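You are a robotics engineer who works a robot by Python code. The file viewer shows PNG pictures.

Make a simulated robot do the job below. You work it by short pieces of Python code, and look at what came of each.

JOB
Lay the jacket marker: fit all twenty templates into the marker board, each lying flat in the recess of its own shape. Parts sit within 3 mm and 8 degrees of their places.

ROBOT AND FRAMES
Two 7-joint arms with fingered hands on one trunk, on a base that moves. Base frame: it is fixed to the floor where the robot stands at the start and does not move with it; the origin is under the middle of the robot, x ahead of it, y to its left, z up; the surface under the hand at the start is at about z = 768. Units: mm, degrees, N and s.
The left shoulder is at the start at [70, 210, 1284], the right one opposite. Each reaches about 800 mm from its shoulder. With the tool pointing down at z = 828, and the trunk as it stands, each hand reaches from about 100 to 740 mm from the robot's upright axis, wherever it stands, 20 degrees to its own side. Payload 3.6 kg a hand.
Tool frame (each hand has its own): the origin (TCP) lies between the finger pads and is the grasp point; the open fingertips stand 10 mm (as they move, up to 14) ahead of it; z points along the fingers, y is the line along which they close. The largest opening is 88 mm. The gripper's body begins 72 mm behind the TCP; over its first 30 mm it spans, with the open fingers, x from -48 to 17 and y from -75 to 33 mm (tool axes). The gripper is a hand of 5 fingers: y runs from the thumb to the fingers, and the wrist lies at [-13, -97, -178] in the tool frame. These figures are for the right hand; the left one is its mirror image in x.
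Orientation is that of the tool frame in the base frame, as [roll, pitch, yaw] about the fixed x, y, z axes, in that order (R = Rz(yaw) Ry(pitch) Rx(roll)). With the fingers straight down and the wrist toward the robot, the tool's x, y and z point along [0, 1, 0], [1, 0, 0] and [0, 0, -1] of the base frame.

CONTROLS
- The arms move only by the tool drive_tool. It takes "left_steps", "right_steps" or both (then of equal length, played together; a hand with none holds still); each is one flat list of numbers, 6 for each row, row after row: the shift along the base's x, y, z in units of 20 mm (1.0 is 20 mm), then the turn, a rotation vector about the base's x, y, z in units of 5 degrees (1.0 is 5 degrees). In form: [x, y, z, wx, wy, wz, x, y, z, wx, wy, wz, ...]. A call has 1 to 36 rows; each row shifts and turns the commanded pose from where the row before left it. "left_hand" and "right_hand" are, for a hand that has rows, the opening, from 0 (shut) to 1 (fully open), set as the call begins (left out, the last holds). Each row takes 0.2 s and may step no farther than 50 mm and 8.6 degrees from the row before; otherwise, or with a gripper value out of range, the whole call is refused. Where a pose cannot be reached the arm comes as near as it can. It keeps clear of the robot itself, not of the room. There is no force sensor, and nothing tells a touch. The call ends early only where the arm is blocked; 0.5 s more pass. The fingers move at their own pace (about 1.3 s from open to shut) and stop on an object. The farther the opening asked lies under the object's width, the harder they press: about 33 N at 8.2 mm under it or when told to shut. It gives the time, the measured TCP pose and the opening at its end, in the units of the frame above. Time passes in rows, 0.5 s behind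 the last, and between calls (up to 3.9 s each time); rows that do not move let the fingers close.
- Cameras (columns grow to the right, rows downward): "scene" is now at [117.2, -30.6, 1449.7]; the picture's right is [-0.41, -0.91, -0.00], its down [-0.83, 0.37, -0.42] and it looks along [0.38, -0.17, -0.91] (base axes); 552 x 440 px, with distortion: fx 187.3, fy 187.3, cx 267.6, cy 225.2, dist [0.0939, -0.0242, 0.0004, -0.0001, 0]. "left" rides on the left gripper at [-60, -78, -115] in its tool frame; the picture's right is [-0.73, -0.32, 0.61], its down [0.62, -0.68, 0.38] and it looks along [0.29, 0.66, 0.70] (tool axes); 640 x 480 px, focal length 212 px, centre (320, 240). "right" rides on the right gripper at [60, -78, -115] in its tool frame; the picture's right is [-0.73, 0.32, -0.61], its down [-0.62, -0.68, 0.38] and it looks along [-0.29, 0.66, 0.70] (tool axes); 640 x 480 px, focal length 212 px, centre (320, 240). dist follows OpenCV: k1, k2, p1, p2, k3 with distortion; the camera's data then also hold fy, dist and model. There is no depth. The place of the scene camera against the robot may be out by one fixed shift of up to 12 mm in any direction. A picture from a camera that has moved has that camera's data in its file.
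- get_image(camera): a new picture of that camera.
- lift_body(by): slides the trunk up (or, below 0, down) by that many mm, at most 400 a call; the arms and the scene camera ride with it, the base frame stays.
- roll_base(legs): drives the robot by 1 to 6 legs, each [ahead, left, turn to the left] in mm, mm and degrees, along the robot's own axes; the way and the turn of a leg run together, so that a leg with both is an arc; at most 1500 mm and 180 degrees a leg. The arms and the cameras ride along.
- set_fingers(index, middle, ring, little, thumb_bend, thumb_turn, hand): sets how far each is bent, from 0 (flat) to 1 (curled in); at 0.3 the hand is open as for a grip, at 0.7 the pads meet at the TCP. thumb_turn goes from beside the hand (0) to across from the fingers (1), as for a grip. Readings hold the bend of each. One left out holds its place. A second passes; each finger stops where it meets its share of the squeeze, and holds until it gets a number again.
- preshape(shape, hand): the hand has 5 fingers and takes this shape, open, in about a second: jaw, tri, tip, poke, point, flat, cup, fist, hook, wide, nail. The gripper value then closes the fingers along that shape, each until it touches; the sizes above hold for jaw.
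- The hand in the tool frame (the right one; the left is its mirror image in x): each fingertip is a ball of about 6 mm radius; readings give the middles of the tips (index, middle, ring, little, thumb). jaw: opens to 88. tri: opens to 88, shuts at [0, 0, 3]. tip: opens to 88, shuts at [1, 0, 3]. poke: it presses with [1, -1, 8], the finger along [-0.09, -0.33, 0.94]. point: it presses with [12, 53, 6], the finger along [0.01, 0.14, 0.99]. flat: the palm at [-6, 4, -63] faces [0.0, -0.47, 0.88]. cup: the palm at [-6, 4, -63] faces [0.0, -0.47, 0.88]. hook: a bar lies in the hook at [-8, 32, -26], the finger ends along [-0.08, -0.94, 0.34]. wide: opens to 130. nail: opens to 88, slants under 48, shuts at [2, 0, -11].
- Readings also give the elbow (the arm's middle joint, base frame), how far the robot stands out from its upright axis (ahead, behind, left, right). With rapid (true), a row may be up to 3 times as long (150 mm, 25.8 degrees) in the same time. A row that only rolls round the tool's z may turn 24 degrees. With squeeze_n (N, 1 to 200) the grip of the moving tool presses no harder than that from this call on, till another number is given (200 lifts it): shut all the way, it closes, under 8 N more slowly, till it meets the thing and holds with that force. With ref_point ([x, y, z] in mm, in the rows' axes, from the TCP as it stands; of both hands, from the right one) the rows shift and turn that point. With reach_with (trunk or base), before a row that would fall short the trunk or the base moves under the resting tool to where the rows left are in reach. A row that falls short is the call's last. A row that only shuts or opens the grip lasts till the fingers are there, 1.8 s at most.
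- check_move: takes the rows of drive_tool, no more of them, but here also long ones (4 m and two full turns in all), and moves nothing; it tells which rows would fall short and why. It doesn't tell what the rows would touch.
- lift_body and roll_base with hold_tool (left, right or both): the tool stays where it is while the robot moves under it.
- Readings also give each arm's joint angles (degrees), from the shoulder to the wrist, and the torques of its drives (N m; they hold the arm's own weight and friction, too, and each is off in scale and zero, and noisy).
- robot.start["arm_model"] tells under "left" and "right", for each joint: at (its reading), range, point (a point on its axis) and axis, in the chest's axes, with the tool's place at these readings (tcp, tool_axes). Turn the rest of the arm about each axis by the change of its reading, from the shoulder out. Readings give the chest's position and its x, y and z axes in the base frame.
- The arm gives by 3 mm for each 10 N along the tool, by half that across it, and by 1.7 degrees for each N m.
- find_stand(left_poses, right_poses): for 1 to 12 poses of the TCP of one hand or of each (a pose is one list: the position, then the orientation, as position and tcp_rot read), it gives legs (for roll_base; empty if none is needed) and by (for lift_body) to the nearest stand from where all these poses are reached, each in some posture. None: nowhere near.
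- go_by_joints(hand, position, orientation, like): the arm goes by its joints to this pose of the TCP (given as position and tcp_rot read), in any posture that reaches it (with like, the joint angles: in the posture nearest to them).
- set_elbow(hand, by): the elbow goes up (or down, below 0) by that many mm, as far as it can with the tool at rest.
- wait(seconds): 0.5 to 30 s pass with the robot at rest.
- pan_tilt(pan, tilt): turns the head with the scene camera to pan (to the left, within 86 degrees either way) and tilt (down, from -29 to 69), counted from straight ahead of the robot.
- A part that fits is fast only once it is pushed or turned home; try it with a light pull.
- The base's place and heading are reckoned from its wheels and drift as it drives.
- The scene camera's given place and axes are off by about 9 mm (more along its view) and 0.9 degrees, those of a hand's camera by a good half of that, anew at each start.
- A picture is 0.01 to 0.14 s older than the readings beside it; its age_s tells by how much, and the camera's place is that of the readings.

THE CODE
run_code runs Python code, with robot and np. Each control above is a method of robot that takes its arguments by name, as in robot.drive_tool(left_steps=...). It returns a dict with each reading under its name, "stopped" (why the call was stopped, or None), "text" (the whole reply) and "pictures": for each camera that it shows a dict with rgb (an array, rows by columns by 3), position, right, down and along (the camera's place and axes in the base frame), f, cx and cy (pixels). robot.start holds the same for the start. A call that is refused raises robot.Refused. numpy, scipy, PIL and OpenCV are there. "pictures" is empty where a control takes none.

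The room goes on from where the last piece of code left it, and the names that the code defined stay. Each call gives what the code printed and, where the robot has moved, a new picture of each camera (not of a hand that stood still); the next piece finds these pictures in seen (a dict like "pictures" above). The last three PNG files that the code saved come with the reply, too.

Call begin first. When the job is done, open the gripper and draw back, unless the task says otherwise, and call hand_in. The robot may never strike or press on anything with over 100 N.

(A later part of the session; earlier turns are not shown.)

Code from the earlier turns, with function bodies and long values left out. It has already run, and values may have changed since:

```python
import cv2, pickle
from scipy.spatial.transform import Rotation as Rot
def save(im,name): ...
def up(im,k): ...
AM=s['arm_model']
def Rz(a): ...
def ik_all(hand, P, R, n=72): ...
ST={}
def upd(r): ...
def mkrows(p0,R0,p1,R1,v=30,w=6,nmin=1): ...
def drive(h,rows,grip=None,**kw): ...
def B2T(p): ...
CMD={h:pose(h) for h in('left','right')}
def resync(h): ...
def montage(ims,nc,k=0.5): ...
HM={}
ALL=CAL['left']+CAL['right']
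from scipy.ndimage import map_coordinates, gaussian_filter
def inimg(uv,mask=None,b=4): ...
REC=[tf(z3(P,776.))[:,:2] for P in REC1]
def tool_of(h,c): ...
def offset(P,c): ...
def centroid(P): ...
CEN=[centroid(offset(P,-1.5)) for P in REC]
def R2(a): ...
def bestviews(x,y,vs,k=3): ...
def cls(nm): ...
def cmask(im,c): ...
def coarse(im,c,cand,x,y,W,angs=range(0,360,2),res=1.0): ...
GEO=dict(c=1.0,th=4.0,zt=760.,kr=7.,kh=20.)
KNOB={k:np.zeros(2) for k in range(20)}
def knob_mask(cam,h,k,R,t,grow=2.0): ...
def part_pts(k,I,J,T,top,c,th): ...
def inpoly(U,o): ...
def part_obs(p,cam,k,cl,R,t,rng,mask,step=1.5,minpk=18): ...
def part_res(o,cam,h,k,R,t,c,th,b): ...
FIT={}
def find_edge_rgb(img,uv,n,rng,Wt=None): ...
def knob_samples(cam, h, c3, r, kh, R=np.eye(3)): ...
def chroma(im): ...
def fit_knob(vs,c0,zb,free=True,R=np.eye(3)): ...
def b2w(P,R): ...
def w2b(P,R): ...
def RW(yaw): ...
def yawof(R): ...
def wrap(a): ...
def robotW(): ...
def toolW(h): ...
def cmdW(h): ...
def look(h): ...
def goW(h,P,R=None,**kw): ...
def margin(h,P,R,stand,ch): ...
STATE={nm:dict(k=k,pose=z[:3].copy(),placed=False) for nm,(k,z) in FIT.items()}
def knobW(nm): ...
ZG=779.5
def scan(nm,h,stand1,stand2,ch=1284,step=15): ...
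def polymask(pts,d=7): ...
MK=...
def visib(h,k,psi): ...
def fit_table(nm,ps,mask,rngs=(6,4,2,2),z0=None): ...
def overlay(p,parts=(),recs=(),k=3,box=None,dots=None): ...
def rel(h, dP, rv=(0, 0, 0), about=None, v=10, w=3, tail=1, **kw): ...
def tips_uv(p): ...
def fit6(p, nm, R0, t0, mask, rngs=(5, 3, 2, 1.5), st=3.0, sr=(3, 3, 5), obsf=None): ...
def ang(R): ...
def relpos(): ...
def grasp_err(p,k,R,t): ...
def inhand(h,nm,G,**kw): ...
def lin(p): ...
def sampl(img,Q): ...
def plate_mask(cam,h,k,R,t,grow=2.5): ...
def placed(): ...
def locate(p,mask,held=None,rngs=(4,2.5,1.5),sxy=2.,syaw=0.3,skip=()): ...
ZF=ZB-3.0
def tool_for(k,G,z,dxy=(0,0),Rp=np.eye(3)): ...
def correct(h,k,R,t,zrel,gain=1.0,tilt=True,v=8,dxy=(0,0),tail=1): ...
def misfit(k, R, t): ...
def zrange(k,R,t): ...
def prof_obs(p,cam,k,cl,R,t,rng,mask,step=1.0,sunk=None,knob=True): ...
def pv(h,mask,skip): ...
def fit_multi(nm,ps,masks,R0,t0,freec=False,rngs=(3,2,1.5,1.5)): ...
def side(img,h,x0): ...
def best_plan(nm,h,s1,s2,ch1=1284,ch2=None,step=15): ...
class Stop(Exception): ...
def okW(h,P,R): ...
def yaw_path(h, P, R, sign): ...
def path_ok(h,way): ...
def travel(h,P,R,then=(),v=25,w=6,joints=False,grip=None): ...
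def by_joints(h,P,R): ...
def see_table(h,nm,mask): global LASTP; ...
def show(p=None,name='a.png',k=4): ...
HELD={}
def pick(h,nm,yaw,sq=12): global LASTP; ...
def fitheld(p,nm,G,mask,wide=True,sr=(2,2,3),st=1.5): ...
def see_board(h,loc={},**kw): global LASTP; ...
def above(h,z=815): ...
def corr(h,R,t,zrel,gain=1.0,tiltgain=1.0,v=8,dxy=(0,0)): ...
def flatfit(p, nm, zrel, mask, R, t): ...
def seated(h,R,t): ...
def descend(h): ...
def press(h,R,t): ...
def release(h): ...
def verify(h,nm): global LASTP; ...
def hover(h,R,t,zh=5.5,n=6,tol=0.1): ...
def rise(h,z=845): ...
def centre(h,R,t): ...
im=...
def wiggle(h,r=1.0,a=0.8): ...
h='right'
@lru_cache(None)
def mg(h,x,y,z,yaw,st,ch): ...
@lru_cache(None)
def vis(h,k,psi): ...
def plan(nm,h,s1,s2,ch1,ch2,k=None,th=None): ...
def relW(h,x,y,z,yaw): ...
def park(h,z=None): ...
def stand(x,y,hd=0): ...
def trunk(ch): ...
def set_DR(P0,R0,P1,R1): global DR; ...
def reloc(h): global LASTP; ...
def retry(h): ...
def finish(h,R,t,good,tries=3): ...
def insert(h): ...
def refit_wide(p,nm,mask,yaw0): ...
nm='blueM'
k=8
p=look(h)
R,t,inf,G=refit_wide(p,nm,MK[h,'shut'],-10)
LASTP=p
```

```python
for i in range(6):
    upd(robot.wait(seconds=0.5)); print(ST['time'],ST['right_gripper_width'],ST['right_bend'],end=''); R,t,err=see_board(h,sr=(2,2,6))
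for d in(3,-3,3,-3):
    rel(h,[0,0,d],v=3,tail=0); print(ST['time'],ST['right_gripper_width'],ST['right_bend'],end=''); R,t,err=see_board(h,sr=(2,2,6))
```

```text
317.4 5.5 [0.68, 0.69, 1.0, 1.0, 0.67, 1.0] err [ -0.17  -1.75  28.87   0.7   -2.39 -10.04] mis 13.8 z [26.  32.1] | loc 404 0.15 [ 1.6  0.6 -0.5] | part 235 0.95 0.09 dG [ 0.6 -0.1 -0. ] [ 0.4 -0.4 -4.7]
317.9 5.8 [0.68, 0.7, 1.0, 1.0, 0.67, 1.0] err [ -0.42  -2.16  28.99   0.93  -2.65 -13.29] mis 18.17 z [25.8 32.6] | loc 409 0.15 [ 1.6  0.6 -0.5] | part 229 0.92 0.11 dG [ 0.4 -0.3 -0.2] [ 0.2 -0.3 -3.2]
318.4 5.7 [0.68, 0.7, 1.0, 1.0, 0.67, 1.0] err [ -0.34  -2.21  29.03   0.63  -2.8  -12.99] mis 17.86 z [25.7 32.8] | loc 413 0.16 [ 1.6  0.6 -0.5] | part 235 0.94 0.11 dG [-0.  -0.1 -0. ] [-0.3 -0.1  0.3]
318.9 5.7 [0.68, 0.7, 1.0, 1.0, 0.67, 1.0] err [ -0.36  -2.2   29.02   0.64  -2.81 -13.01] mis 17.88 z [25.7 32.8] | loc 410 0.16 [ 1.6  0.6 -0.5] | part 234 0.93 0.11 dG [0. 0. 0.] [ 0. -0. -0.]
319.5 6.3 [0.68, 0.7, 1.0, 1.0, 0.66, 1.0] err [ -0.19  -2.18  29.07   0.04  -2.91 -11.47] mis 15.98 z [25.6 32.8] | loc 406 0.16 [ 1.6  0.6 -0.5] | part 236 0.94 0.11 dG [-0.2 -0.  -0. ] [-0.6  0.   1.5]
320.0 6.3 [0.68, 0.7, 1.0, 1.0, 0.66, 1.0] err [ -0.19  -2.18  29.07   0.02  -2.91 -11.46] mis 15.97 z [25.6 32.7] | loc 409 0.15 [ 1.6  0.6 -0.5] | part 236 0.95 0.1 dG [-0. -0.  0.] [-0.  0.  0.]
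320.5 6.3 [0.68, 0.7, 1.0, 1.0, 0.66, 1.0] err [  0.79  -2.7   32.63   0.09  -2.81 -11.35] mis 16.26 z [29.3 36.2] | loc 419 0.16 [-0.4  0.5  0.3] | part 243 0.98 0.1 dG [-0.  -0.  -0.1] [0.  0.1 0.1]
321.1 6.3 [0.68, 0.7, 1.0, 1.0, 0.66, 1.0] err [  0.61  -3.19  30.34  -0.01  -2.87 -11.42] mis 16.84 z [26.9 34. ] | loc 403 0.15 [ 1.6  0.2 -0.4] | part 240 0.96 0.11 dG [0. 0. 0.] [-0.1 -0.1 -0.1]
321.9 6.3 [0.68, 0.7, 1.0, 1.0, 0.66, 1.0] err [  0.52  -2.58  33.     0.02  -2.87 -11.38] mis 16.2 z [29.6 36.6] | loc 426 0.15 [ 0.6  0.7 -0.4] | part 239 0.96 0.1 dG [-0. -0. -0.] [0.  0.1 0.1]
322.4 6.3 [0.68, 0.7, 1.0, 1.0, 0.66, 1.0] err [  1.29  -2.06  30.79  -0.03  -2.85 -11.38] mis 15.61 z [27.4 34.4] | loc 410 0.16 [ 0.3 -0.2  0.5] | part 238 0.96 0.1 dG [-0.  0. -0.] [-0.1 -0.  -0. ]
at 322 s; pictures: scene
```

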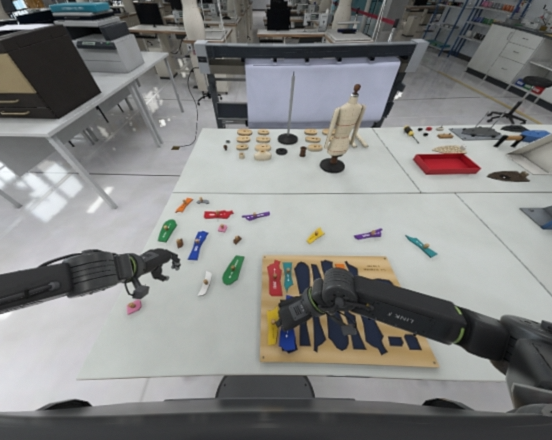

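```python
import io, contextlib
def quiet(f,*a,**k):
    with contextlib.redirect_stdout(io.StringIO()): return f(*a,**k)
def settle(h,need=3,mx=14):
    n=0
    for i in range(mx):
        G=HELD[h][1]; upd(robot.wait(seconds=0.7)); R,t,err=quiet(see_board,h,sr=(2,2,6))
        d=abs(ang(HELD[h][1][0].T@G[0])[2]); n=n+1 if d<0.3 else 0
        if n>=need: break
    print(' settled after',i+1,'err',err.round(1),'width',ST[h+'_gripper_width']); return R,t,err
def hover(h,R,t,zh=6.2,n=6,tol=0.1):
    k=STATE[HELD[h][0]]['k']
    for i in range(n):
        big=abs(ang(R)[2])>3
        corr(h,R,t,zh+(3 if big else 0),gain=0.95 if big else 0.7,tiltgain=0.6 if np.abs(ang(R)[:2]).max()>0.7 else 0); R,t,err=see_board(h,sr=(0.4,0.4,4))
        if misfit(k,R,t)<tol+0.07*i and t[2]-ZF<zh+1.5: break
    return R,t
def lower(h,R,t):
    if t[2]-ZF>20 and (abs(ang(R)[2])>2 or np.linalg.norm(t[:2]-CEN[STATE[HELD[h][0]]['k']])>3 or t[2]-ZF>35):
        corr(h,R,t,28,v=12); R,t,err=see_board(h)
    corr(h,R,t,12,v=8); R,t,err=settle(h,2)
    R,t=hover(h,R,t); return press(h,R,t)
def descend(h):
    R,t,err=above(h); R,t,err=settle(h); return lower(h,R,t)
def retry(h):
    rel(h,[0,0,14],v=3,tail=5); nm=HELD[h][0]
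    try: R,t,err=see_board(h,sr=(2,2,6)); bad=LASTP['fit'][3]['fr']<0.78
    except Stop: bad=True
    if bad: R,t,inf,G=refit_wide(LASTP,nm,MK[h,'shut'],0); HELD[h]=(nm,G); print(' wide refit',ang(R).round(1),inf['fr'])
    R,t,err=settle(h); return lower(h,R,t)
R,t,err=settle(h); finish(h,*lower(h,R,t),tries=0)
```

```text
settled after 3 err [  1.4  -2.   30.6  -0.   -2.9 -11.4] width 6.3
 err [-1.2  -1.08 28.35 -0.16 -0.19  0.27] mis 1.02 z [28.1 28.6] | loc 373 0.17 [ 0.7 -0.1 -0.2] | part 245 0.99 0.1 dG [-0.  0.  0.] [ 0.3 -0.4  0.1]
 settled after 2 err [ 1.1 -0.9 13.  -0.  -0.5 -0.5] width 6.3
 err [-0.44  2.06  3.47  0.38 -0.13  0.26] mis 1.83 z [3.2 3.8] | loc 311 0.23 [ 1.  -0.6  0. ] | part 209 0.84 0.08 dG [-0.4  1.2  1.4] [0.4 0.2 0.3]
 err [-0.91  0.03  6.48  0.33 -0.44  0.21] mis 0.38 z [5.9 7.1] | loc 306 0.22 [ 0.8  0.4 -0.6] | part 217 0.84 0.08 dG [ 0.2 -0.1 -0.2] [-0.1 -0.3 -0.1]
 err [-0.31 -0.08  6.48  0.27 -0.47 -0.22] mis -0.19 z [5.9 7.2] | loc 316 0.21 [ 0.9 -0.  -0.9] | part 206 0.82 0.09 dG [ 0. -0. -0.] [-0. -0. -0.]
 err [ 0.06  0.47 -0.05  0.65 -0.06  0.32] mis 0.29 z [-0.4  0.2] | loc 326 0.23 [ 1.5  0.3 -0.5] | part 240 0.96 0.08 dG [-0.5  0.1  0.4] [0.4 0.4 0.7]
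  as seated: [0.09 0.28] 0.38 mis 0.18 0.95 0.26 -> True
 err [ 0.05  0.48 -0.23  0.33 -0.14  0.31] mis 0.28 z [-0.5  0. ] | loc 325 0.24 [ 1.5  0.3 -0.5] | part 239 0.95 0.08 dG [ 0. -0.  0.] [-0.2 -0.  -0. ]
  as seated: [0.06 0.19] 0.44 mis 0.16 0.95 0.14 -> True
 released blueM free fit [-0.56 -0.09 -0.48 -0.95 -0.03  0.4 ] 1.0 0.1 | flat [-0.6  -0.29] 0.49 mis 0.28 0.98 0.36 | loc 370 0.19
at 336 s; pictures: scene, right, a.png
```

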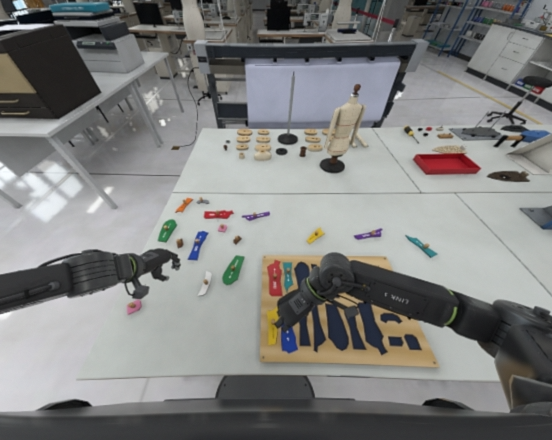

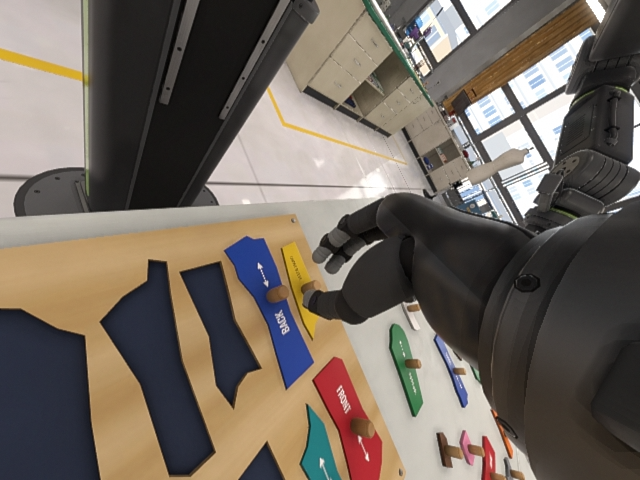

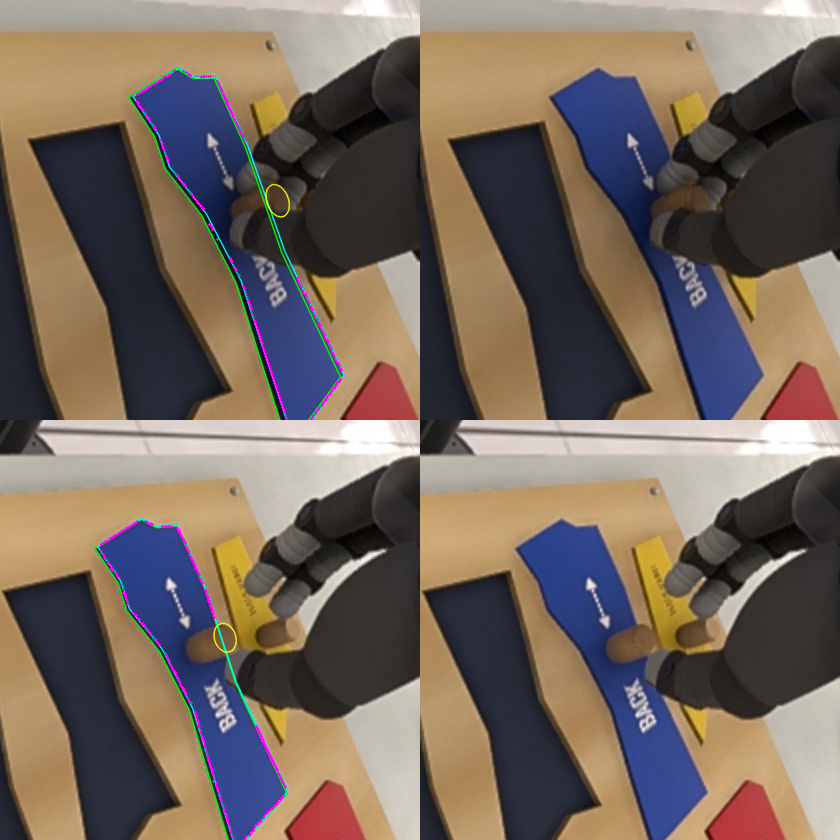

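```python
GRIP=dict(grip=0.025,squeeze_n=200)
def pick(h,nm,yaw):
    global LASTP
    S=STATE[nm];k=S['k']; mk=MK[h,'open']
    travel(h,np.r_[knobW(nm),835],RW(yaw),then=[(np.r_[knobW(nm),ZG-2],RW(yaw))],grip=0.36)
    p,R,t,inf=see_table(h,nm,mk); d=grasp_err(p,k,R,t)
    rv=np.degrees(Rot.from_matrix(RW(yaw)@p['tool0'][1].T).as_rotvec()); rel(h,d+[0,0,18],rv,v=15)
    p,R,t,inf=quiet(see_table,h,nm,mk); d=grasp_err(p,k,R,t)
    if np.abs(d[:2]).max()>4: rel(h,[d[0],d[1],0]); d[:2]=0
    rel(h,d+[0,0,1],v=6)
    for i in range(4):
        p,R,t,inf=quiet(see_table,h,nm,mk); d=grasp_err(p,k,R,t)
        if np.abs(d[:2]).max()<1.0 and abs(d[2])<1.5 or i==3: break
        rel(h,d*0.75,v=5)
    print(' grasp err',d.round(1),inf['fr'],inf['e'])
    if np.abs(d).max()>2.5: raise Stop('not centred')
    Pm,Rm=p['tool0']; G=(Rm.T@R,Rm.T@(t-Pm))
    drive(h,[[0]*6],**GRIP); upd(robot.wait(seconds=1.0))
    rel(h,[0,0,12],v=5,tail=0); rel(h,[0,0,45],v=15,tail=4)
    p=look(h); R,t,inf,G2=fitheld(p,nm,G,MK[h,'shut'])
    if inf['fr']<0.8:
        o=refit_wide(p,nm,MK[h,'shut'],S['pose'][2])
        if o[2]['fr']>inf['fr']: R,t,inf,G2=o
    p['fit']=(k,R,t,inf); LASTP=p
    print(' held: width',ST[h+'_gripper_width'],'tilt',ang(R@Rz(-np.radians(S['pose'][2]))).round(1),'G',G[1].round(1),G2[1].round(1),inf['n'],inf['fr'],inf['e'])
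    HELD[h]=(nm,G2)
    if inf['fr']<0.6 or abs(G2[1][2]-G[1][2])>4: raise Stop('poor in-hand fit')
def see_held(h):
    global LASTP
    nm,G=HELD[h]; p=look(h); R,t,inf,G2=fitheld(p,nm,G,MK[h,'shut'],sr=(2,2,6))
    if inf['fr']<0.75:
        o=refit_wide(p,nm,MK[h,'shut'],ang(p['tool0'][1]@G[0])[2])
        if o[2]['fr']>inf['fr']: R,t,inf,G2=o
    p['fit']=(STATE[nm]['k'],R,t,inf); LASTP=p
    if inf['fr']<0.6: raise Stop('poor in-hand fit')
    HELD[h]=(nm,G2); return R,t,inf
def put(h,xy,th):
    nm,G=HELD[h]; S=STATE[nm]
    def tool(G,z): Rt=Rz(np.radians(th))@G[0].T; return np.r_[xy,z]-Rt@G[1],Rt
    Pt,Rt=tool(G,815); travel(h,Pt,Rt,then=[(Pt-[0,0,57],Rt)],v=20,w=5)
    for z,v in((GEO['zt']+8,12),(GEO['zt']-1.0,2.5)):
        R,t,inf=see_held(h); Pm,Rm=LASTP['tool0']; Pt,Rt=tool(HELD[h][1],z)
        if z<GEO['zt']: rel(h,[0,0,z-t[2]],v=v)
        else: rel(h,Pt-Pm,np.degrees(Rot.from_matrix(Rt@Rm.T).as_rotvec()),v=v)
    R,t,inf=see_held(h); print(' put at',t.round(1),ang(R).round(1))
    if t[2]>GEO['zt']+1.5: rel(h,[0,0,GEO['zt']-t[2]],v=2)
    drive(h,[[0]*6],grip=0.3); rel(h,[0,0,10],v=5,tail=0); rel(h,[0,0,35],v=12,tail=2); del HELD[h]
    S['pose']=np.r_[t[:2],ang(R)[2]]; see_table(h,nm,MK[h,'open']); rise(h)
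rise(h,860); pick(h,'yellowM',35)
for i in range(10):
    upd(robot.wait(seconds=0.7)); R,t,inf=see_held(h); print(ST['time'],ST['right_gripper_width'],ang(R).round(2),HELD[h][1][1].round(2))
show(k=3)
```

```text
table yellowM [ 613.9 -282.9  760.4] 130.1 157 1.0 0.05
 grasp err [-0.5 -0.7  0.9] 1.0 0.05
 held: width 5.4 tilt [-8.1  3.3  8. ] G [ 5.3 -2.4 18.4] [ 4.9 -2.1 18.1] 105 1.0 0.05
351.4 2.9 [  7.85   5.22 137.39] [ 4.59 -1.58 19.11]
352.1 2.6 [  5.35   6.41 137.26] [ 4.87 -1.3  20.01]
352.8 3.8 [  4.82   5.31 133.68] [ 4.79 -1.75 20.28]
353.5 3.3 [  4.66   3.62 134.91] [ 5.58 -1.71 20.17]
354.2 1.8 [  4.37   4.1  135.51] [ 5.98 -2.2  20.58]
354.9 2.6 [  5.04   5.96 131.92] [ 4.87 -1.23 20.57]
355.6 3.1 [  2.96   4.29 132.1 ] [ 5.16 -1.49 20.44]
356.3 3.1 [  2.37   4.41 130.42] [ 5.28 -1.37 20.43]
357.0 2.4 [  1.56   4.03 132.83] [ 5.2  -1.47 20.45]
357.7 2.2 [  1.55   6.17 132.16] [ 4.62 -1.83 21.06]
at 358 s; pictures: scene, right, a.png
```

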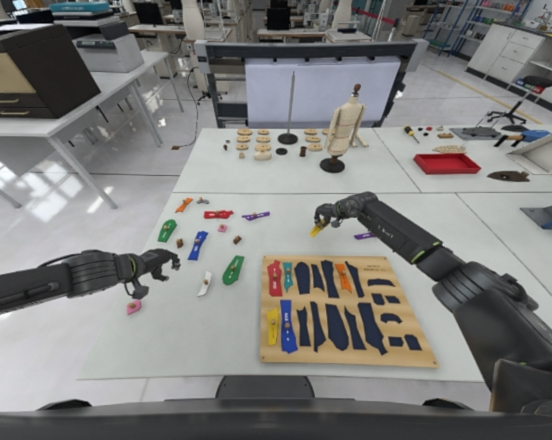

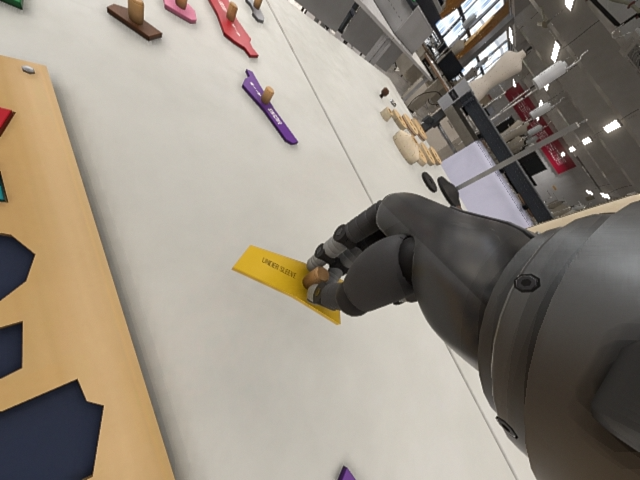

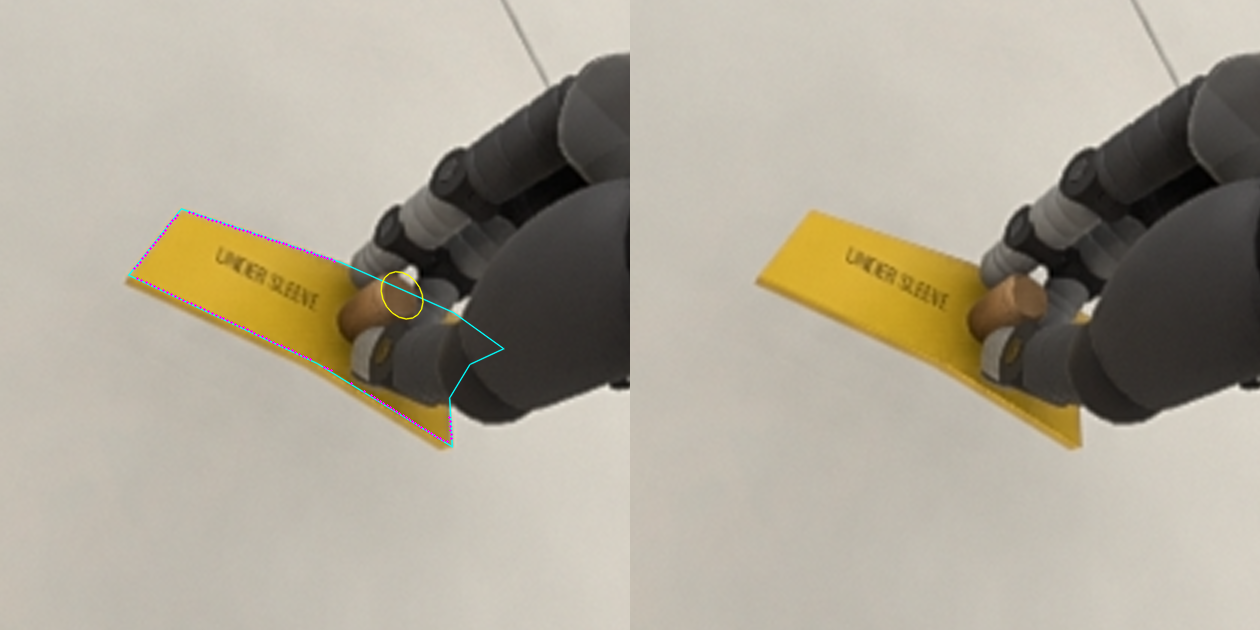

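```python
GRIP=dict(grip=0,squeeze_n=12)
put(h,np.array([580.,-240.]),60.)
def refit_knob(nm,ps,mask,upd_=True):
    S=STATE[nm];k=S['k']; best=None
    for p in ps:
        if 'chr' not in p: p['chr']=chroma(p['rgb'])
    def score(kn,p,rng=None):
        _,R,t,_=p['fit']; S_,uv,n=knob_samples(p['c'],p['cam'],t+R@np.r_[kn,GEO['th']],GEO['kr'],GEO['kh']-0.5); g=inimg(uv,mask)
        a=np.stack([map_coordinates(p['chr'][...,c],[(uv+s_*n)[:,1],(uv+s_*n)[:,0]],order=1,mode='nearest') for s_ in(-1,1) for c in range(4)],1)
        return (np.minimum(np.linalg.norm(a[:,:4]-a[:,4:],axis=1),30)*g).sum()/max(g.sum(),15)
    c=KNOB[k].copy()
    for st,n in((1.0,6),(0.3,3)):
        cand=[c+st*np.array([i,j]) for i in range(-n,n+1) for j in range(-n,n+1)]; sc=[sum(score(x,p) for p in ps) for x in cand]; c=cand[int(np.argmax(sc))]
    print(' knob',nm,KNOB[k].round(1),'->',c.round(1),round(max(sc)/len(ps),1))
    if upd_: KNOB[k]=c
    return c
p,R,t,inf=see_table(h,'yellowM',MK[h,'open']); im=show(name=None,k=3); refit_knob('yellowM',[p],MK[h,'open']); save(np.hstack([im,show(name=None,k=3)[:,:630]]),'a.png')
```

```text
Traceback (most recent call last):
  File "code57", line 3, in <module>
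    put(h,np.array([580.,-240.]),60.)
    ~~~^^^^^^^^^^^^^^^^^^^^^^^^^^^^^^
  File "code56", line 41, in put
    Pt,Rt=tool(G,815); travel(h,Pt,Rt,then=[(Pt-[0,0,57],Rt)],v=20,w=5)
                       ~~~~~~^^^^^^^^^^^^^^^^^^^^^^^^^^^^^^^^^^^^^^^^^^
  File "code43", line 29, in travel
    raise Stop('no straight way: '+msg)
Stop: no straight way: right hand would fall short: row 3, 4, 5, 6, 7 (row 3: joint 5, 7 at its end (1 is at the shoulder); short by 12.0 mm and 13.0 degrees; another posture of the arm reaches the last pose; with reach_with the robot looks for a place from which the rows are in reach)
right hand would fall short: row 6, 7, 8, 9, 10, 11, 12, 13, 14, 15, 16, 17, 18, 19, 20, 21, 22 (row 6: joint 6 at its end (1 is at the shoulder); short by 1.0 mm and 7.0 degrees; another posture of the arm reaches the last pose; with reach_with the robot looks for a place from which the rows are in reach)
at 358 s; pictures: scene
```

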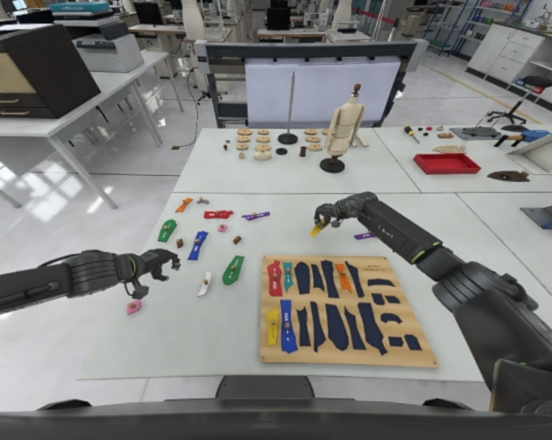

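```python
print(ST['right_joint angles'],B2T(ST['right_elbow']))
R,t,inf=see_held(h); print(t,ang(R),HELD[h][1][1])
put(h,np.array([600.,-283.]),ang(R)[2])
def refit_knob(nm,ps,mask,upd_=True):
    S=STATE[nm];k=S['k']; best=None
    for p in ps:
        if 'chr' not in p: p['chr']=chroma(p['rgb'])
    def score(kn,p,rng=None):
        _,R,t,_=p['fit']; S_,uv,n=knob_samples(p['c'],p['cam'],t+R@np.r_[kn,GEO['th']],GEO['kr'],GEO['kh']-0.5); g=inimg(uv,mask)
        a=np.stack([map_coordinates(p['chr'][...,c],[(uv+s_*n)[:,1],(uv+s_*n)[:,0]],order=1,mode='nearest') for s_ in(-1,1) for c in range(4)],1)
        return (np.minimum(np.linalg.norm(a[:,:4]-a[:,4:],axis=1),30)*g).sum()/max(g.sum(),15)
    c=KNOB[k].copy()
    for st,n in((1.0,6),(0.3,3)):
        cand=[c+st*np.array([i,j]) for i in range(-n,n+1) for j in range(-n,n+1)]; sc=[sum(score(x,p) for p in ps) for x in cand]; c=cand[int(np.argmax(sc))]
    print(' knob',nm,KNOB[k].round(1),'->',c.round(1),round(max(sc)/len(ps),1))
    if upd_: KNOB[k]=c
    return c
p,R,t,inf=see_table(h,'yellowM',MK[h,'open']); im=show(name=None,k=3); refit_knob('yellowM',[p],MK[h,'open']); save(np.hstack([im,show(name=None,k=3)[:,:630]]),'a.png')
```

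```text
[46.3, 38.4, -53.5, 73.5, -116.2, 49.1, 168.6] [ 270.93220978 -457.84729736 1047.9       ]
[ 612.29037558 -283.48600467  813.67006682] [  1.31501713   6.39478834 132.06650176] [ 4.58984602 -1.75968456 21.13431467]
 put at [ 599.9 -282.9  760.2] [ -0.1   0.8 130.7]
 table yellowM [ 598.9 -283.5  761. ] 131.3 155 1.0 0.05
 table yellowM [ 598.9 -283.6  760. ] 131.3 159 1.0 0.05
 knob yellowM [-5.7 -2. ] -> [-5.1 -2.4] 18.8
at 366 s; pictures: scene, right, a.png
```

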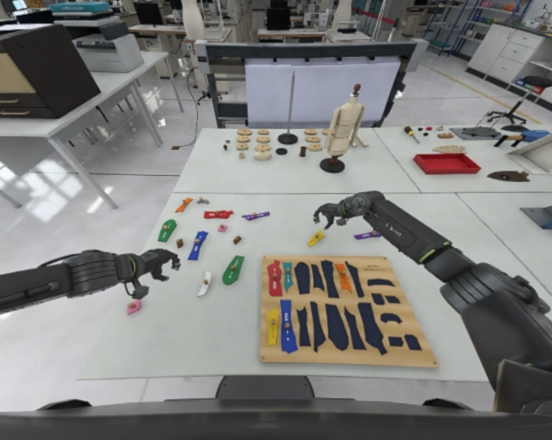

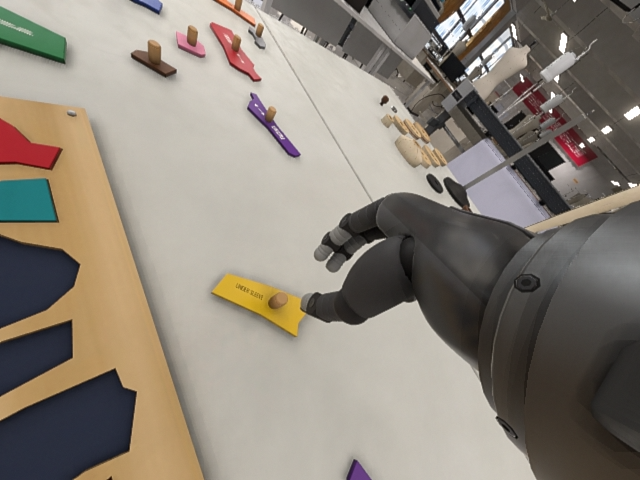

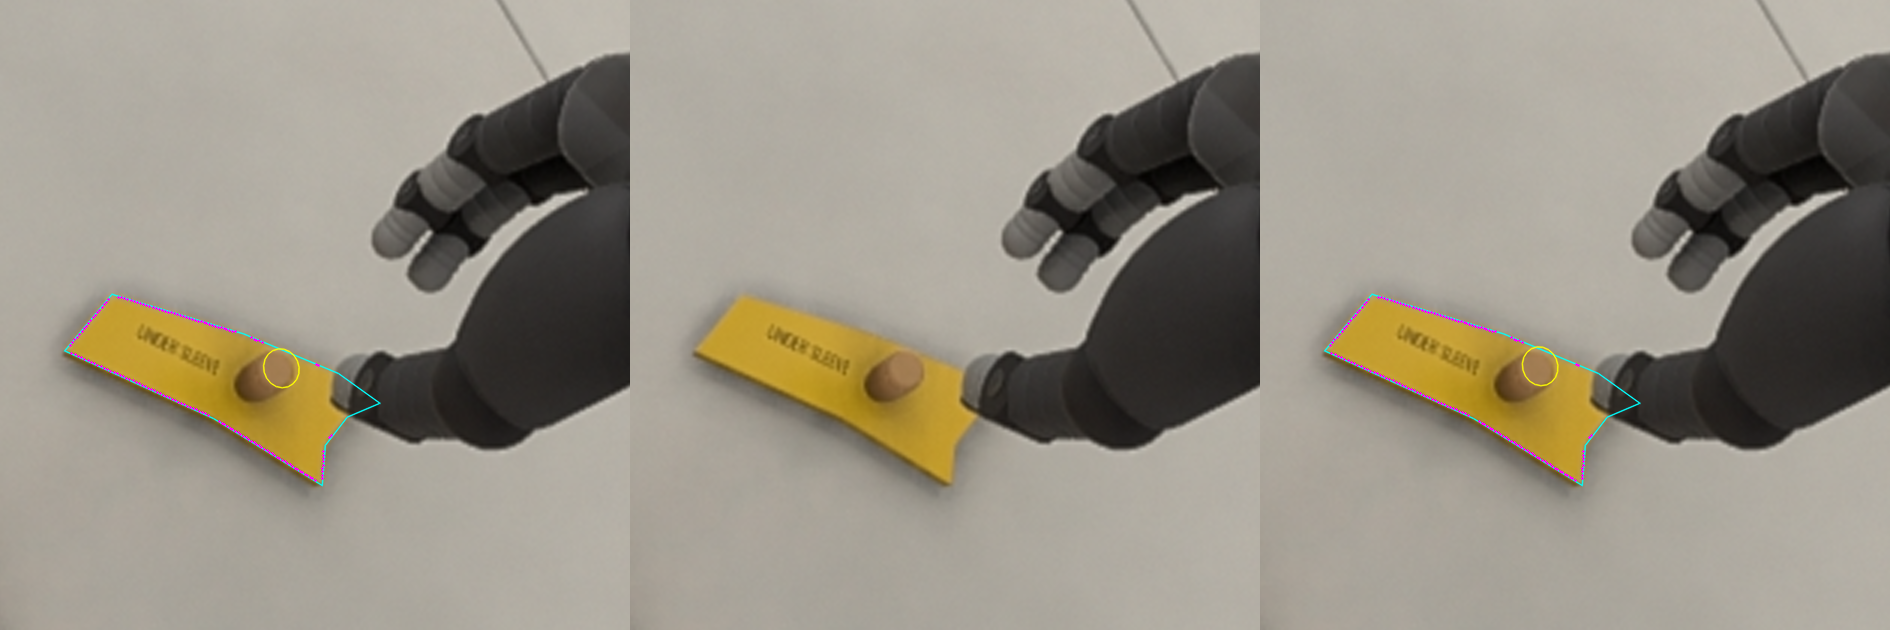

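```python
def path_ok(h,way):
    cur=CMD[h]; rows=[]
    for P,R in way:
        nx=w2b(P,R); rows+=mkrows(*cur,*nx,120,25); cur=nx
    assert len(rows)<=36
    r=robot.check_move(**{h+'_steps':[float(x) for row in rows for x in row]})
    return 'every row is in reach' in r['text'],r['text'].split('\n')[0][:170]
def by_joints(h,P,R,branch=-1):
    rb=robotW(); M=Rz(np.radians(rb[2])); ch=ST['chest position'][2]; sg=1 if h=='left' else -1
    o=ik_all(h,M.T@(np.array(P,float)-[rb[0],rb[1],ch]),M.T@R,72); rg=np.array(AM[h]['range'])
    o=[(np.minimum(q-rg[:,0],rg[:,1]-q).min()-0.02*abs(q[2]+30),q) for q,e in o if q[5]*branch>0 and e[1]*sg>230 and e[2]+ch>960]
    q=max(o,key=lambda x:x[0])[1]; Pb,Rb=w2b(np.array(P,float),R)
    upd(robot.go_by_joints(hand=h,position=[float(x) for x in Pb],orientation=[float(x) for x in Rot.from_matrix(Rb).as_euler('xyz',degrees=True)],like=[float(x) for x in q])); upd(robot.wait(seconds=0.5)); resync(h)
    print('by joints',ST[h+'_joint angles'],(toolW(h)[0]-P).round(1))
def chain_ok(h,nm,yaw,xy,dth,z=ZG+8,slack=8):
    a=knobW(nm); P0,R0=cmdW(h); way=yaw_path(h,np.r_[a,835],RW(yaw),1 if wrap(yaw-yawof(R0))>=0 else -1)+[(np.r_[a,ZG-2],RW(yaw)),(np.r_[a,835],RW(yaw))]
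    n=int(np.ceil(abs(dth)/80)) or 1
    way+=[(np.r_[a+(xy-a)*i/n,835],RW(yaw+dth*i/n)) for i in range(1,n+1)]+[(np.r_[xy,z-3],RW(yaw+dth)),(np.r_[xy,z],RW(yaw+dth+slack)),(np.r_[xy,z],RW(yaw+dth-slack))]
    return path_ok(h,way)
rise(h,950); travel(h,[480,-380,980],RW(30)); by_joints(h,[480,-380,980],RW(20))
for yaw in(70,55,40): print(yaw,chain_ok(h,'yellowM',yaw,np.array([585.,-250.]),-80,ZG), chain_ok(h,'yellowM',yaw,CEN[3],-131))
```

```text
Traceback (most recent call last):
  File "code59", line 21, in <module>
    rise(h,950); travel(h,[480,-380,980],RW(30)); by_joints(h,[480,-380,980],RW(20))
                 ~~~~~~^^^^^^^^^^^^^^^^^^^^^^^^^
  File "code43", line 29, in travel
    raise Stop('no straight way: '+msg)
Stop: no straight way: right hand would fall short: row 2 (row 2: joint 6, 7 at its end (1 is at the shoulder); short by 60.0 mm and 3.0 degrees; another posture of the arm reaches the last pos
at 368 s; pictures: scene, right
```

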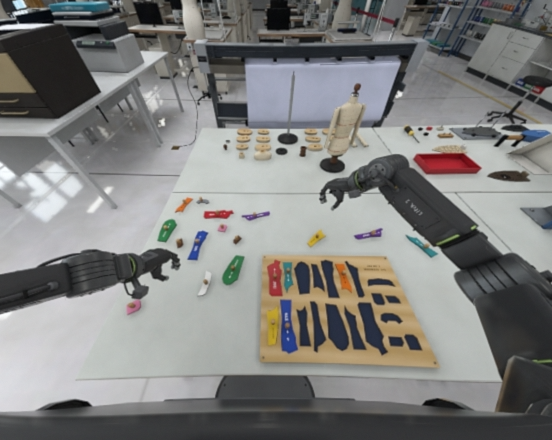

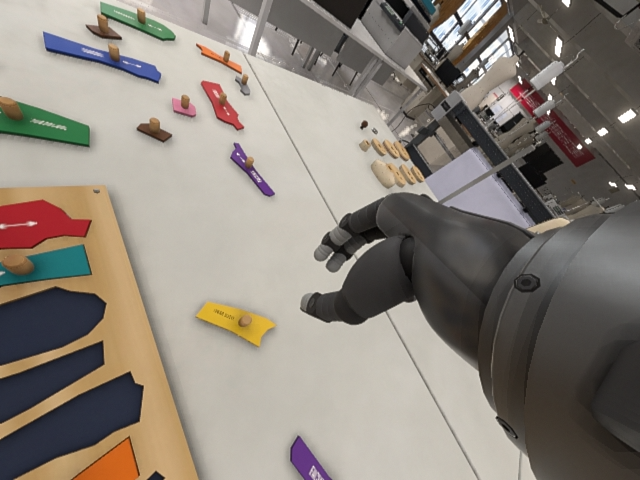

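```python
if okW(h,cmdW(h)[0]+[0,0,50],cmdW(h)[1]): rise(h,1000)
by_joints(h,[560,-380,1000],RW(20))
for yaw in(70,55,40): print(yaw,chain_ok(h,'yellowM',yaw,np.array([585.,-250.]),-80,ZG), chain_ok(h,'yellowM',yaw,CEN[3],-131))
```

```text
by joints [89.9, 68.8, -97.1, 101.9, 76.8, -47.1, 19.3] [-0.8 -0.8 -0.2]
70 (True, 'every row is in reach') (True, 'every row is in reach')
55 (True, 'every row is in reach') (False, 'right hand would fall short: row 13 (row 13: joint 6, 7 at its end (1 is at the shoulder); short by 1.0 mm and 4.0 degrees; another posture of the arm reaches the last po')
40 (True, 'every row is in reach') (False, 'right hand would fall short: row 10, 11, 12, 13 (row 10: joint 6, 7 at its end (1 is at the shoulder); short by 11.0 mm and 7.0 degrees; another posture of the arm reache')
at 374 s; pictures: scene, right
```

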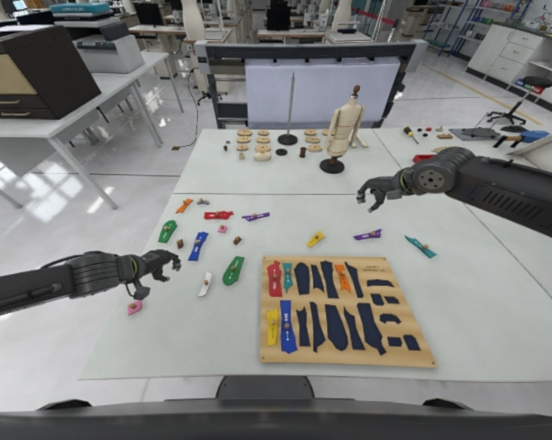

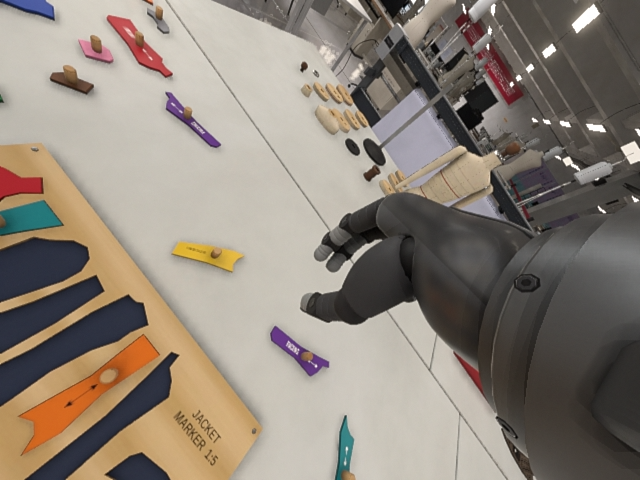

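```python
GRIP=dict(grip=0,squeeze_n=7)
travel(h,[590,-300,880],RW(50)); pick(h,'yellowM',55)
for i in range(8):
    upd(robot.wait(seconds=0.7)); R,t,inf=see_held(h); print(ST['time'],ST['right_gripper_width'],ang(R).round(2),HELD[h][1][1].round(2))
put(h,np.array([585.,-250.]),50.); show(k=3)
print(chain_ok(h,'yellowM',20,CEN[3],-50),ST['right_joint angles'])
```

```text
table yellowM [ 598.9 -283.3  759.6] 131.3 162 1.0 0.08
 grasp err [-0.5  0.7 -0.6] 1.0 0.06
 held: width 2.2 tilt [-2.3  1.   2.5] G [ 6.3  0.1 19.9] [ 6.8  1.3 20.4] 145 1.0 0.04
385.7 2.3 [  2.39   0.94 133.94] [ 6.88  1.23 20.36]
386.4 2.9 [  2.66   1.1  134.57] [ 6.76  1.05 20.27]
387.1 3.0 [  2.73   1.01 134.65] [ 6.75  1.02 20.26]
387.8 3.0 [  2.74   0.99 134.66] [ 6.74  1.02 20.26]
388.5 3.0 [  2.72   0.96 134.69] [ 6.75  1.01 20.24]
389.2 2.9 [  2.68   0.85 135.22] [ 6.69  0.98 20.27]
389.9 2.5 [  1.78   0.57 136.67] [ 6.47  0.89 20.34]
390.6 0.9 [  0.6    0.21 135.93] [ 6.62  1.4  20.56]
 put at [ 585.1 -251.1  761.2] [-0.8  0.5 49.7]
 table yellowM [ 585.  -250.6  760.3] 50.2 157 1.0 0.04
(True, 'every row is in reach') [66.5, 35.3, -93.1, 90.6, 30.2, -77.8, 102.0]
at 404 s; pictures: scene, right, a.png
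```

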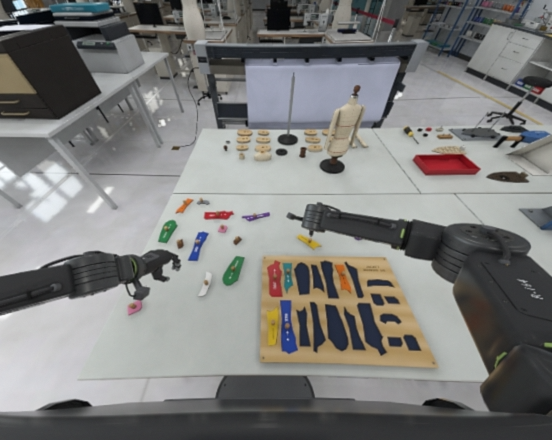

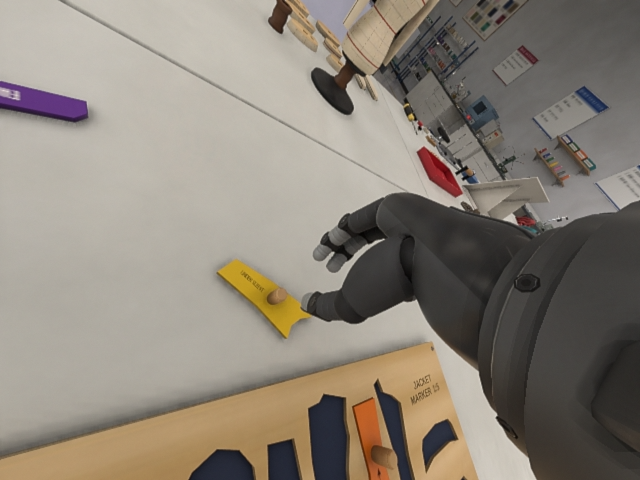

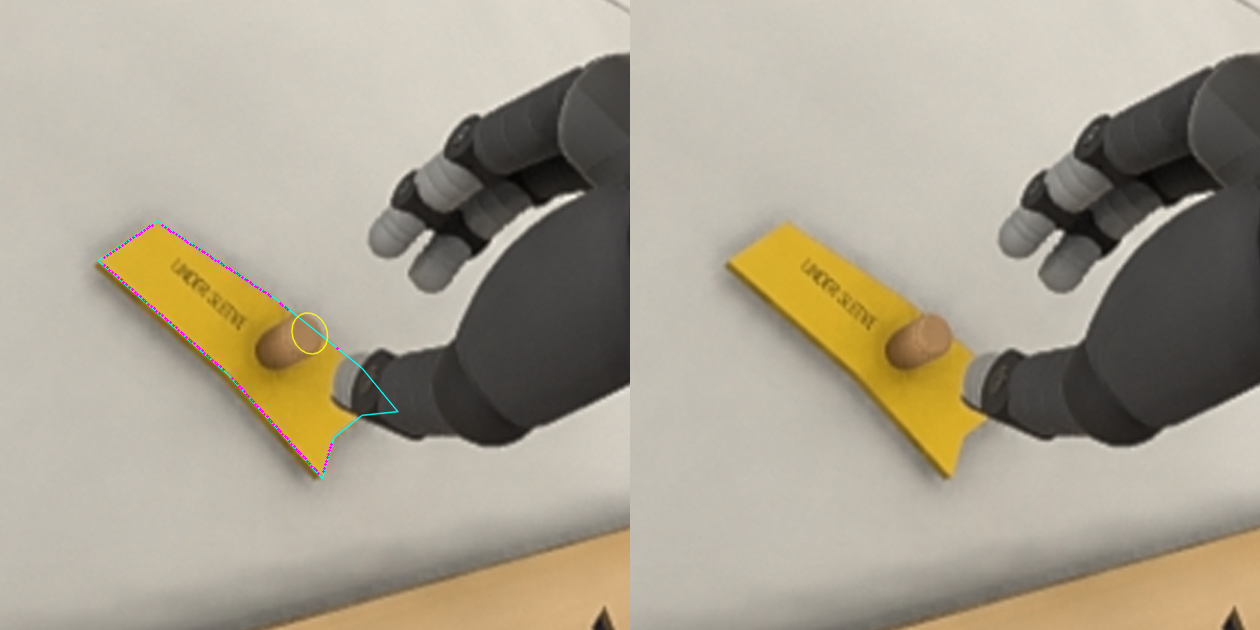

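```python
GRIP=dict(grip=0,squeeze_n=10)
K_old={k:v.copy() for k,v in KNOB.items()}; GEO['kh']=19.0; ims=[]
for nm,(k,z) in FIT.items():
    vs=bestviews(z[0],z[1],ALL,5); ps=[]
    for q in vs:
        R,t,inf=fit6(q,nm,Rz(np.radians(z[2])),np.r_[z[:2],GEO['zt']],HM[q['cam']],obsf=prof_obs,rngs=(3,2,1.5),st=np.array([2,2,0.3]),sr=(0.03,0.03,0.5))
        if inf['fr']>0.8: q2=dict(q); q2['fit']=(k,R,t,inf); ps.append(q2)
    if not ps: continue
    refit_knob(nm,ps,HM['left'] if ps[0]['cam']=='left' and all(q['cam']=='left' for q in ps) else np.zeros((480,640),np.uint8))
    p=ps[0]; _,R,t,_=p['fit']; S_,uv,n=knob_samples(p['c'],p['cam'],t+R@np.r_[KNOB[k],5],6,18.5); c=uv.mean(0).round().astype(int)
    im=up(np.pad(p['rgb'],((30,30),(30,30),(0,0)))[c[1]+5:c[1]+55,c[0]+5:c[0]+55],5)
    for u in uv: cv2.circle(im,tuple(map(int,((u-c+25+0.5)*5))),1,(0,255,255),-1)
    cv2.putText(im,nm,(3,14),0,0.5,(0,0,0),1); ims.append(im)
save(montage(ims,5,1),'a.png')
```

```text
knob orangeL [-8.6  1. ] -> [-15.2  -5.3] 29.3
 knob grey [3. 7.] -> [3.  7.7] 29.8
 knob redF [-0.5  0. ] -> [-0.5 -0.3] 28.2
 knob purpleL [-7.3 -1. ] -> [-7.  -0.7] 29.8
 knob greenF [-0.9 -0.6] -> [-0.6 -0.3] 29.0
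 knob pinkF [0. 0.] -> [1.3 0. ] 26.5
 knob brown1 [0. 0.] -> [0. 1.] 19.1
 knob blueL [4.2 1.4] -> [2.9 1.4] 30.0
 knob brown2 [0. 0.] -> [-0.4  0.6] 19.1
 knob blueM [-4.2  1.4] -> [-4.5  0.8] 30.0
 knob yellowM [-5.1 -2.4] -> [-4.8 -1.1] 23.5
 knob greenN [ 0.9 -0.6] -> [-0.1  0.1] 29.9
 knob yellowL [ 5.7 -2. ] -> [ 3.7 -0.4] 23.4
 knob white [ 2.3 -0. ] -> [ 2.3 -0. ] 29.6
 knob pinkN [0. 0.] -> [-0.3  0. ] 26.5
 knob redN [0.5 0. ] -> [0.2 0.3] 28.3
 knob tealL [ 7.5 -0.3] -> [ 7.8 -0.3] 29.4
 knob purpleR [ 7.3 -1. ] -> [ 7.6 -0.7] 30.0
 knob tealR [-7.5 -0.3] -> [-7.2 -1. ] 29.7
 knob orangeR [8.6 1. ] -> [9.2 1.6] 27.8
at 404 s; pictures: a.png
```

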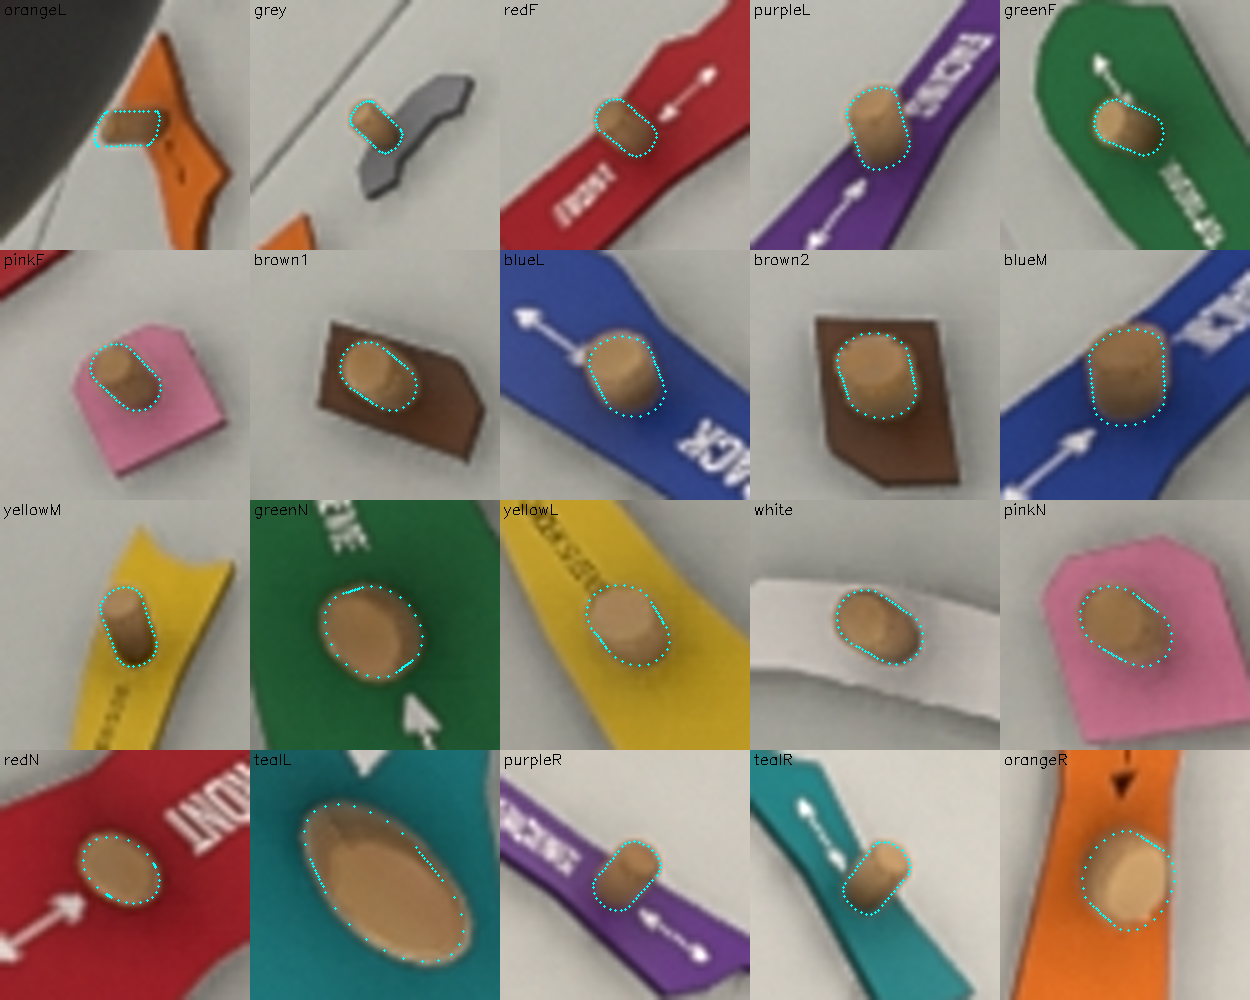

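```python
for a,b,v in[(0,13,(0.3,0)),(1,12,(7.5,-0.5)),(2,11,(0.2,0)),(3,7,(-4.1,-0.8)),(4,8,(4.0,1.2)),(5,9,(8.9,1.2)),(6,10,(7.3,-0.7)),(15,19,(-0.4,0)),(16,18,(0.2,0.6))]:
    KNOB[a]=np.array(v,float); KNOB[b]=np.array(v,float)*[-1,1]
pick(h,'yellowM',20); insert(h); print(ST['right_joint angles'])
```

```text
table yellowM [ 584.8 -251.   759.9] 49.7 193 1.0 0.06
 grasp err [-0.2 -0.3 -0.4] 0.99 0.07
 held: width 0.1 tilt [ 2.1 -0.7 -2.8] G [ 2.3  3.8 19.7] [ 0.2  6.5 19.8] 159 1.0 0.09
 err [-0.24 -0.66 47.65  0.71 -1.16 -3.33] mis 2.66 z [46.4 48.9] | loc 843 0.16 [ 0.3 -0.2 -0.2] | part 137 0.81 0.15 dG [ 0.1  0.1 -0.3] [ 0.8 -1.2 -3.2]
 settled after 4 err [-0.4 -0.7 48.1  0.9  0.2 -2.6] width 0.1
 err [ 0.01 -0.13 27.34 -0.19  0.6   0.05] mis -0.41 z [26.8 28. ] | loc 798 0.17 [ 0.6  0.1 -0.9] | part 155 0.98 0.1 dG [-0.4  0.2  0.7] [-0.4  0.7 -0.2]
 settled after 3 err [ 0.6  1.1 11.8 -0.1  0.8  2.5] width 0.0
 err [-0.33  2.98 10.79 -0.13  3.73 -4.45] mis 5.51 z [ 7.4 14.3] | loc 674 0.2 [ 0.5  0.4 -0.3] | part 150 0.92 0.16 dG [ 1.9 -2.2 -4.8] [ 0.   3.5 -5.2]
 err [-0.02 -1.54  5.82  0.46  1.45 -1.23] mis 1.9 z [4.5 7. ] | loc 663 0.2 [ 0.6  0.1 -0.5] | part 153 0.97 0.12 dG [-1.6  1.4  3.3] [ 0.2 -0.2 -0.8]
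 err [-0.35 -0.33  6.01 -0.17  1.5  -0.22] mis -0.15 z [4.6 7.5] | loc 664 0.19 [-0.7 -0.2 -0.1] | part 153 0.96 0.11 dG [ 0.  -0.3 -0.2] [-0.   1.   0.1]
 err [ 0.13 -1.84  3.54 -6.48  0.09  0.71] mis 1.74 z [1.4 5.8] | loc 657 0.2 [ 0.4  0.5 -0.6] | part 154 0.99 0.15 dG [-2.3  0.6  0. ] [-6.3 -1.2  1.1]
  as seated: [ 1.13 -7.42] -1.37 mis 8.02 0.41 0.68 -> False
 retry
 err [ 1.95 -0.93 12.04  3.32  0.47  6.39] mis 5.42 z [11.1 13.5] | loc 711 0.18 [ 0.8 -0.1 -0.3] | part 159 1.0 0.1 dG [3.4 0.7 1. ] [9.7 0.4 5.7]
 settled after 10 err [ 2.  -1.7 11.7  3.2  0.8 -0. ] width 0.8
 settled after 3 err [-1.2  0.6 12.3 -0.2 -0.1  0.3] width 0.8
 err [-0.09 -0.1   7.16 -0.23 -0.09  0.36] mis -0.16 z [7.  7.3] | loc 652 0.19 [1.1 0.2 0.2] | part 152 0.97 0.08 dG [-0.1  0.1  0.1] [-0.  -0.1  0.1]
 err [-0.16  0.17  0.06 -0.6   0.04  0.65] mis 0.17 z [-0.1  0.3] | loc 627 0.19 [ 0.4  0.4 -1.1] | part 153 0.99 0.11 dG [-0.6  0.3 -0.6] [-0.4  0.3  0.2]
  as seated: [-0.12  0.19] 0.76 mis 0.29 0.99 0.13 -> True
 err [-0.11  0.15 -0.06 -0.72 -0.02  0.71] mis 0.2 z [-0.3  0.2] | loc 641 0.2 [ 0.  -0.2 -0.6] | part 154 0.98 0.15 dG [0.6 0.2 0.1] [ 0.  -0.   1.1]
  as seated: [-0.13  0.26] 0.78 mis 0.38 0.97 0.16 -> True
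 released yellowM free fit [-0.71 -0.21  0.02 -0.03  0.2  -0.15] 0.99 0.08 | flat [-0.68 -0.21] -0.02 mis 0.12 0.99 0.11 | loc 715 0.18
[96.1, 28.7, -143.5, 126.6, 29.7, -81.3, 142.3]
at 449 s; pictures: scene, right, a.png
```

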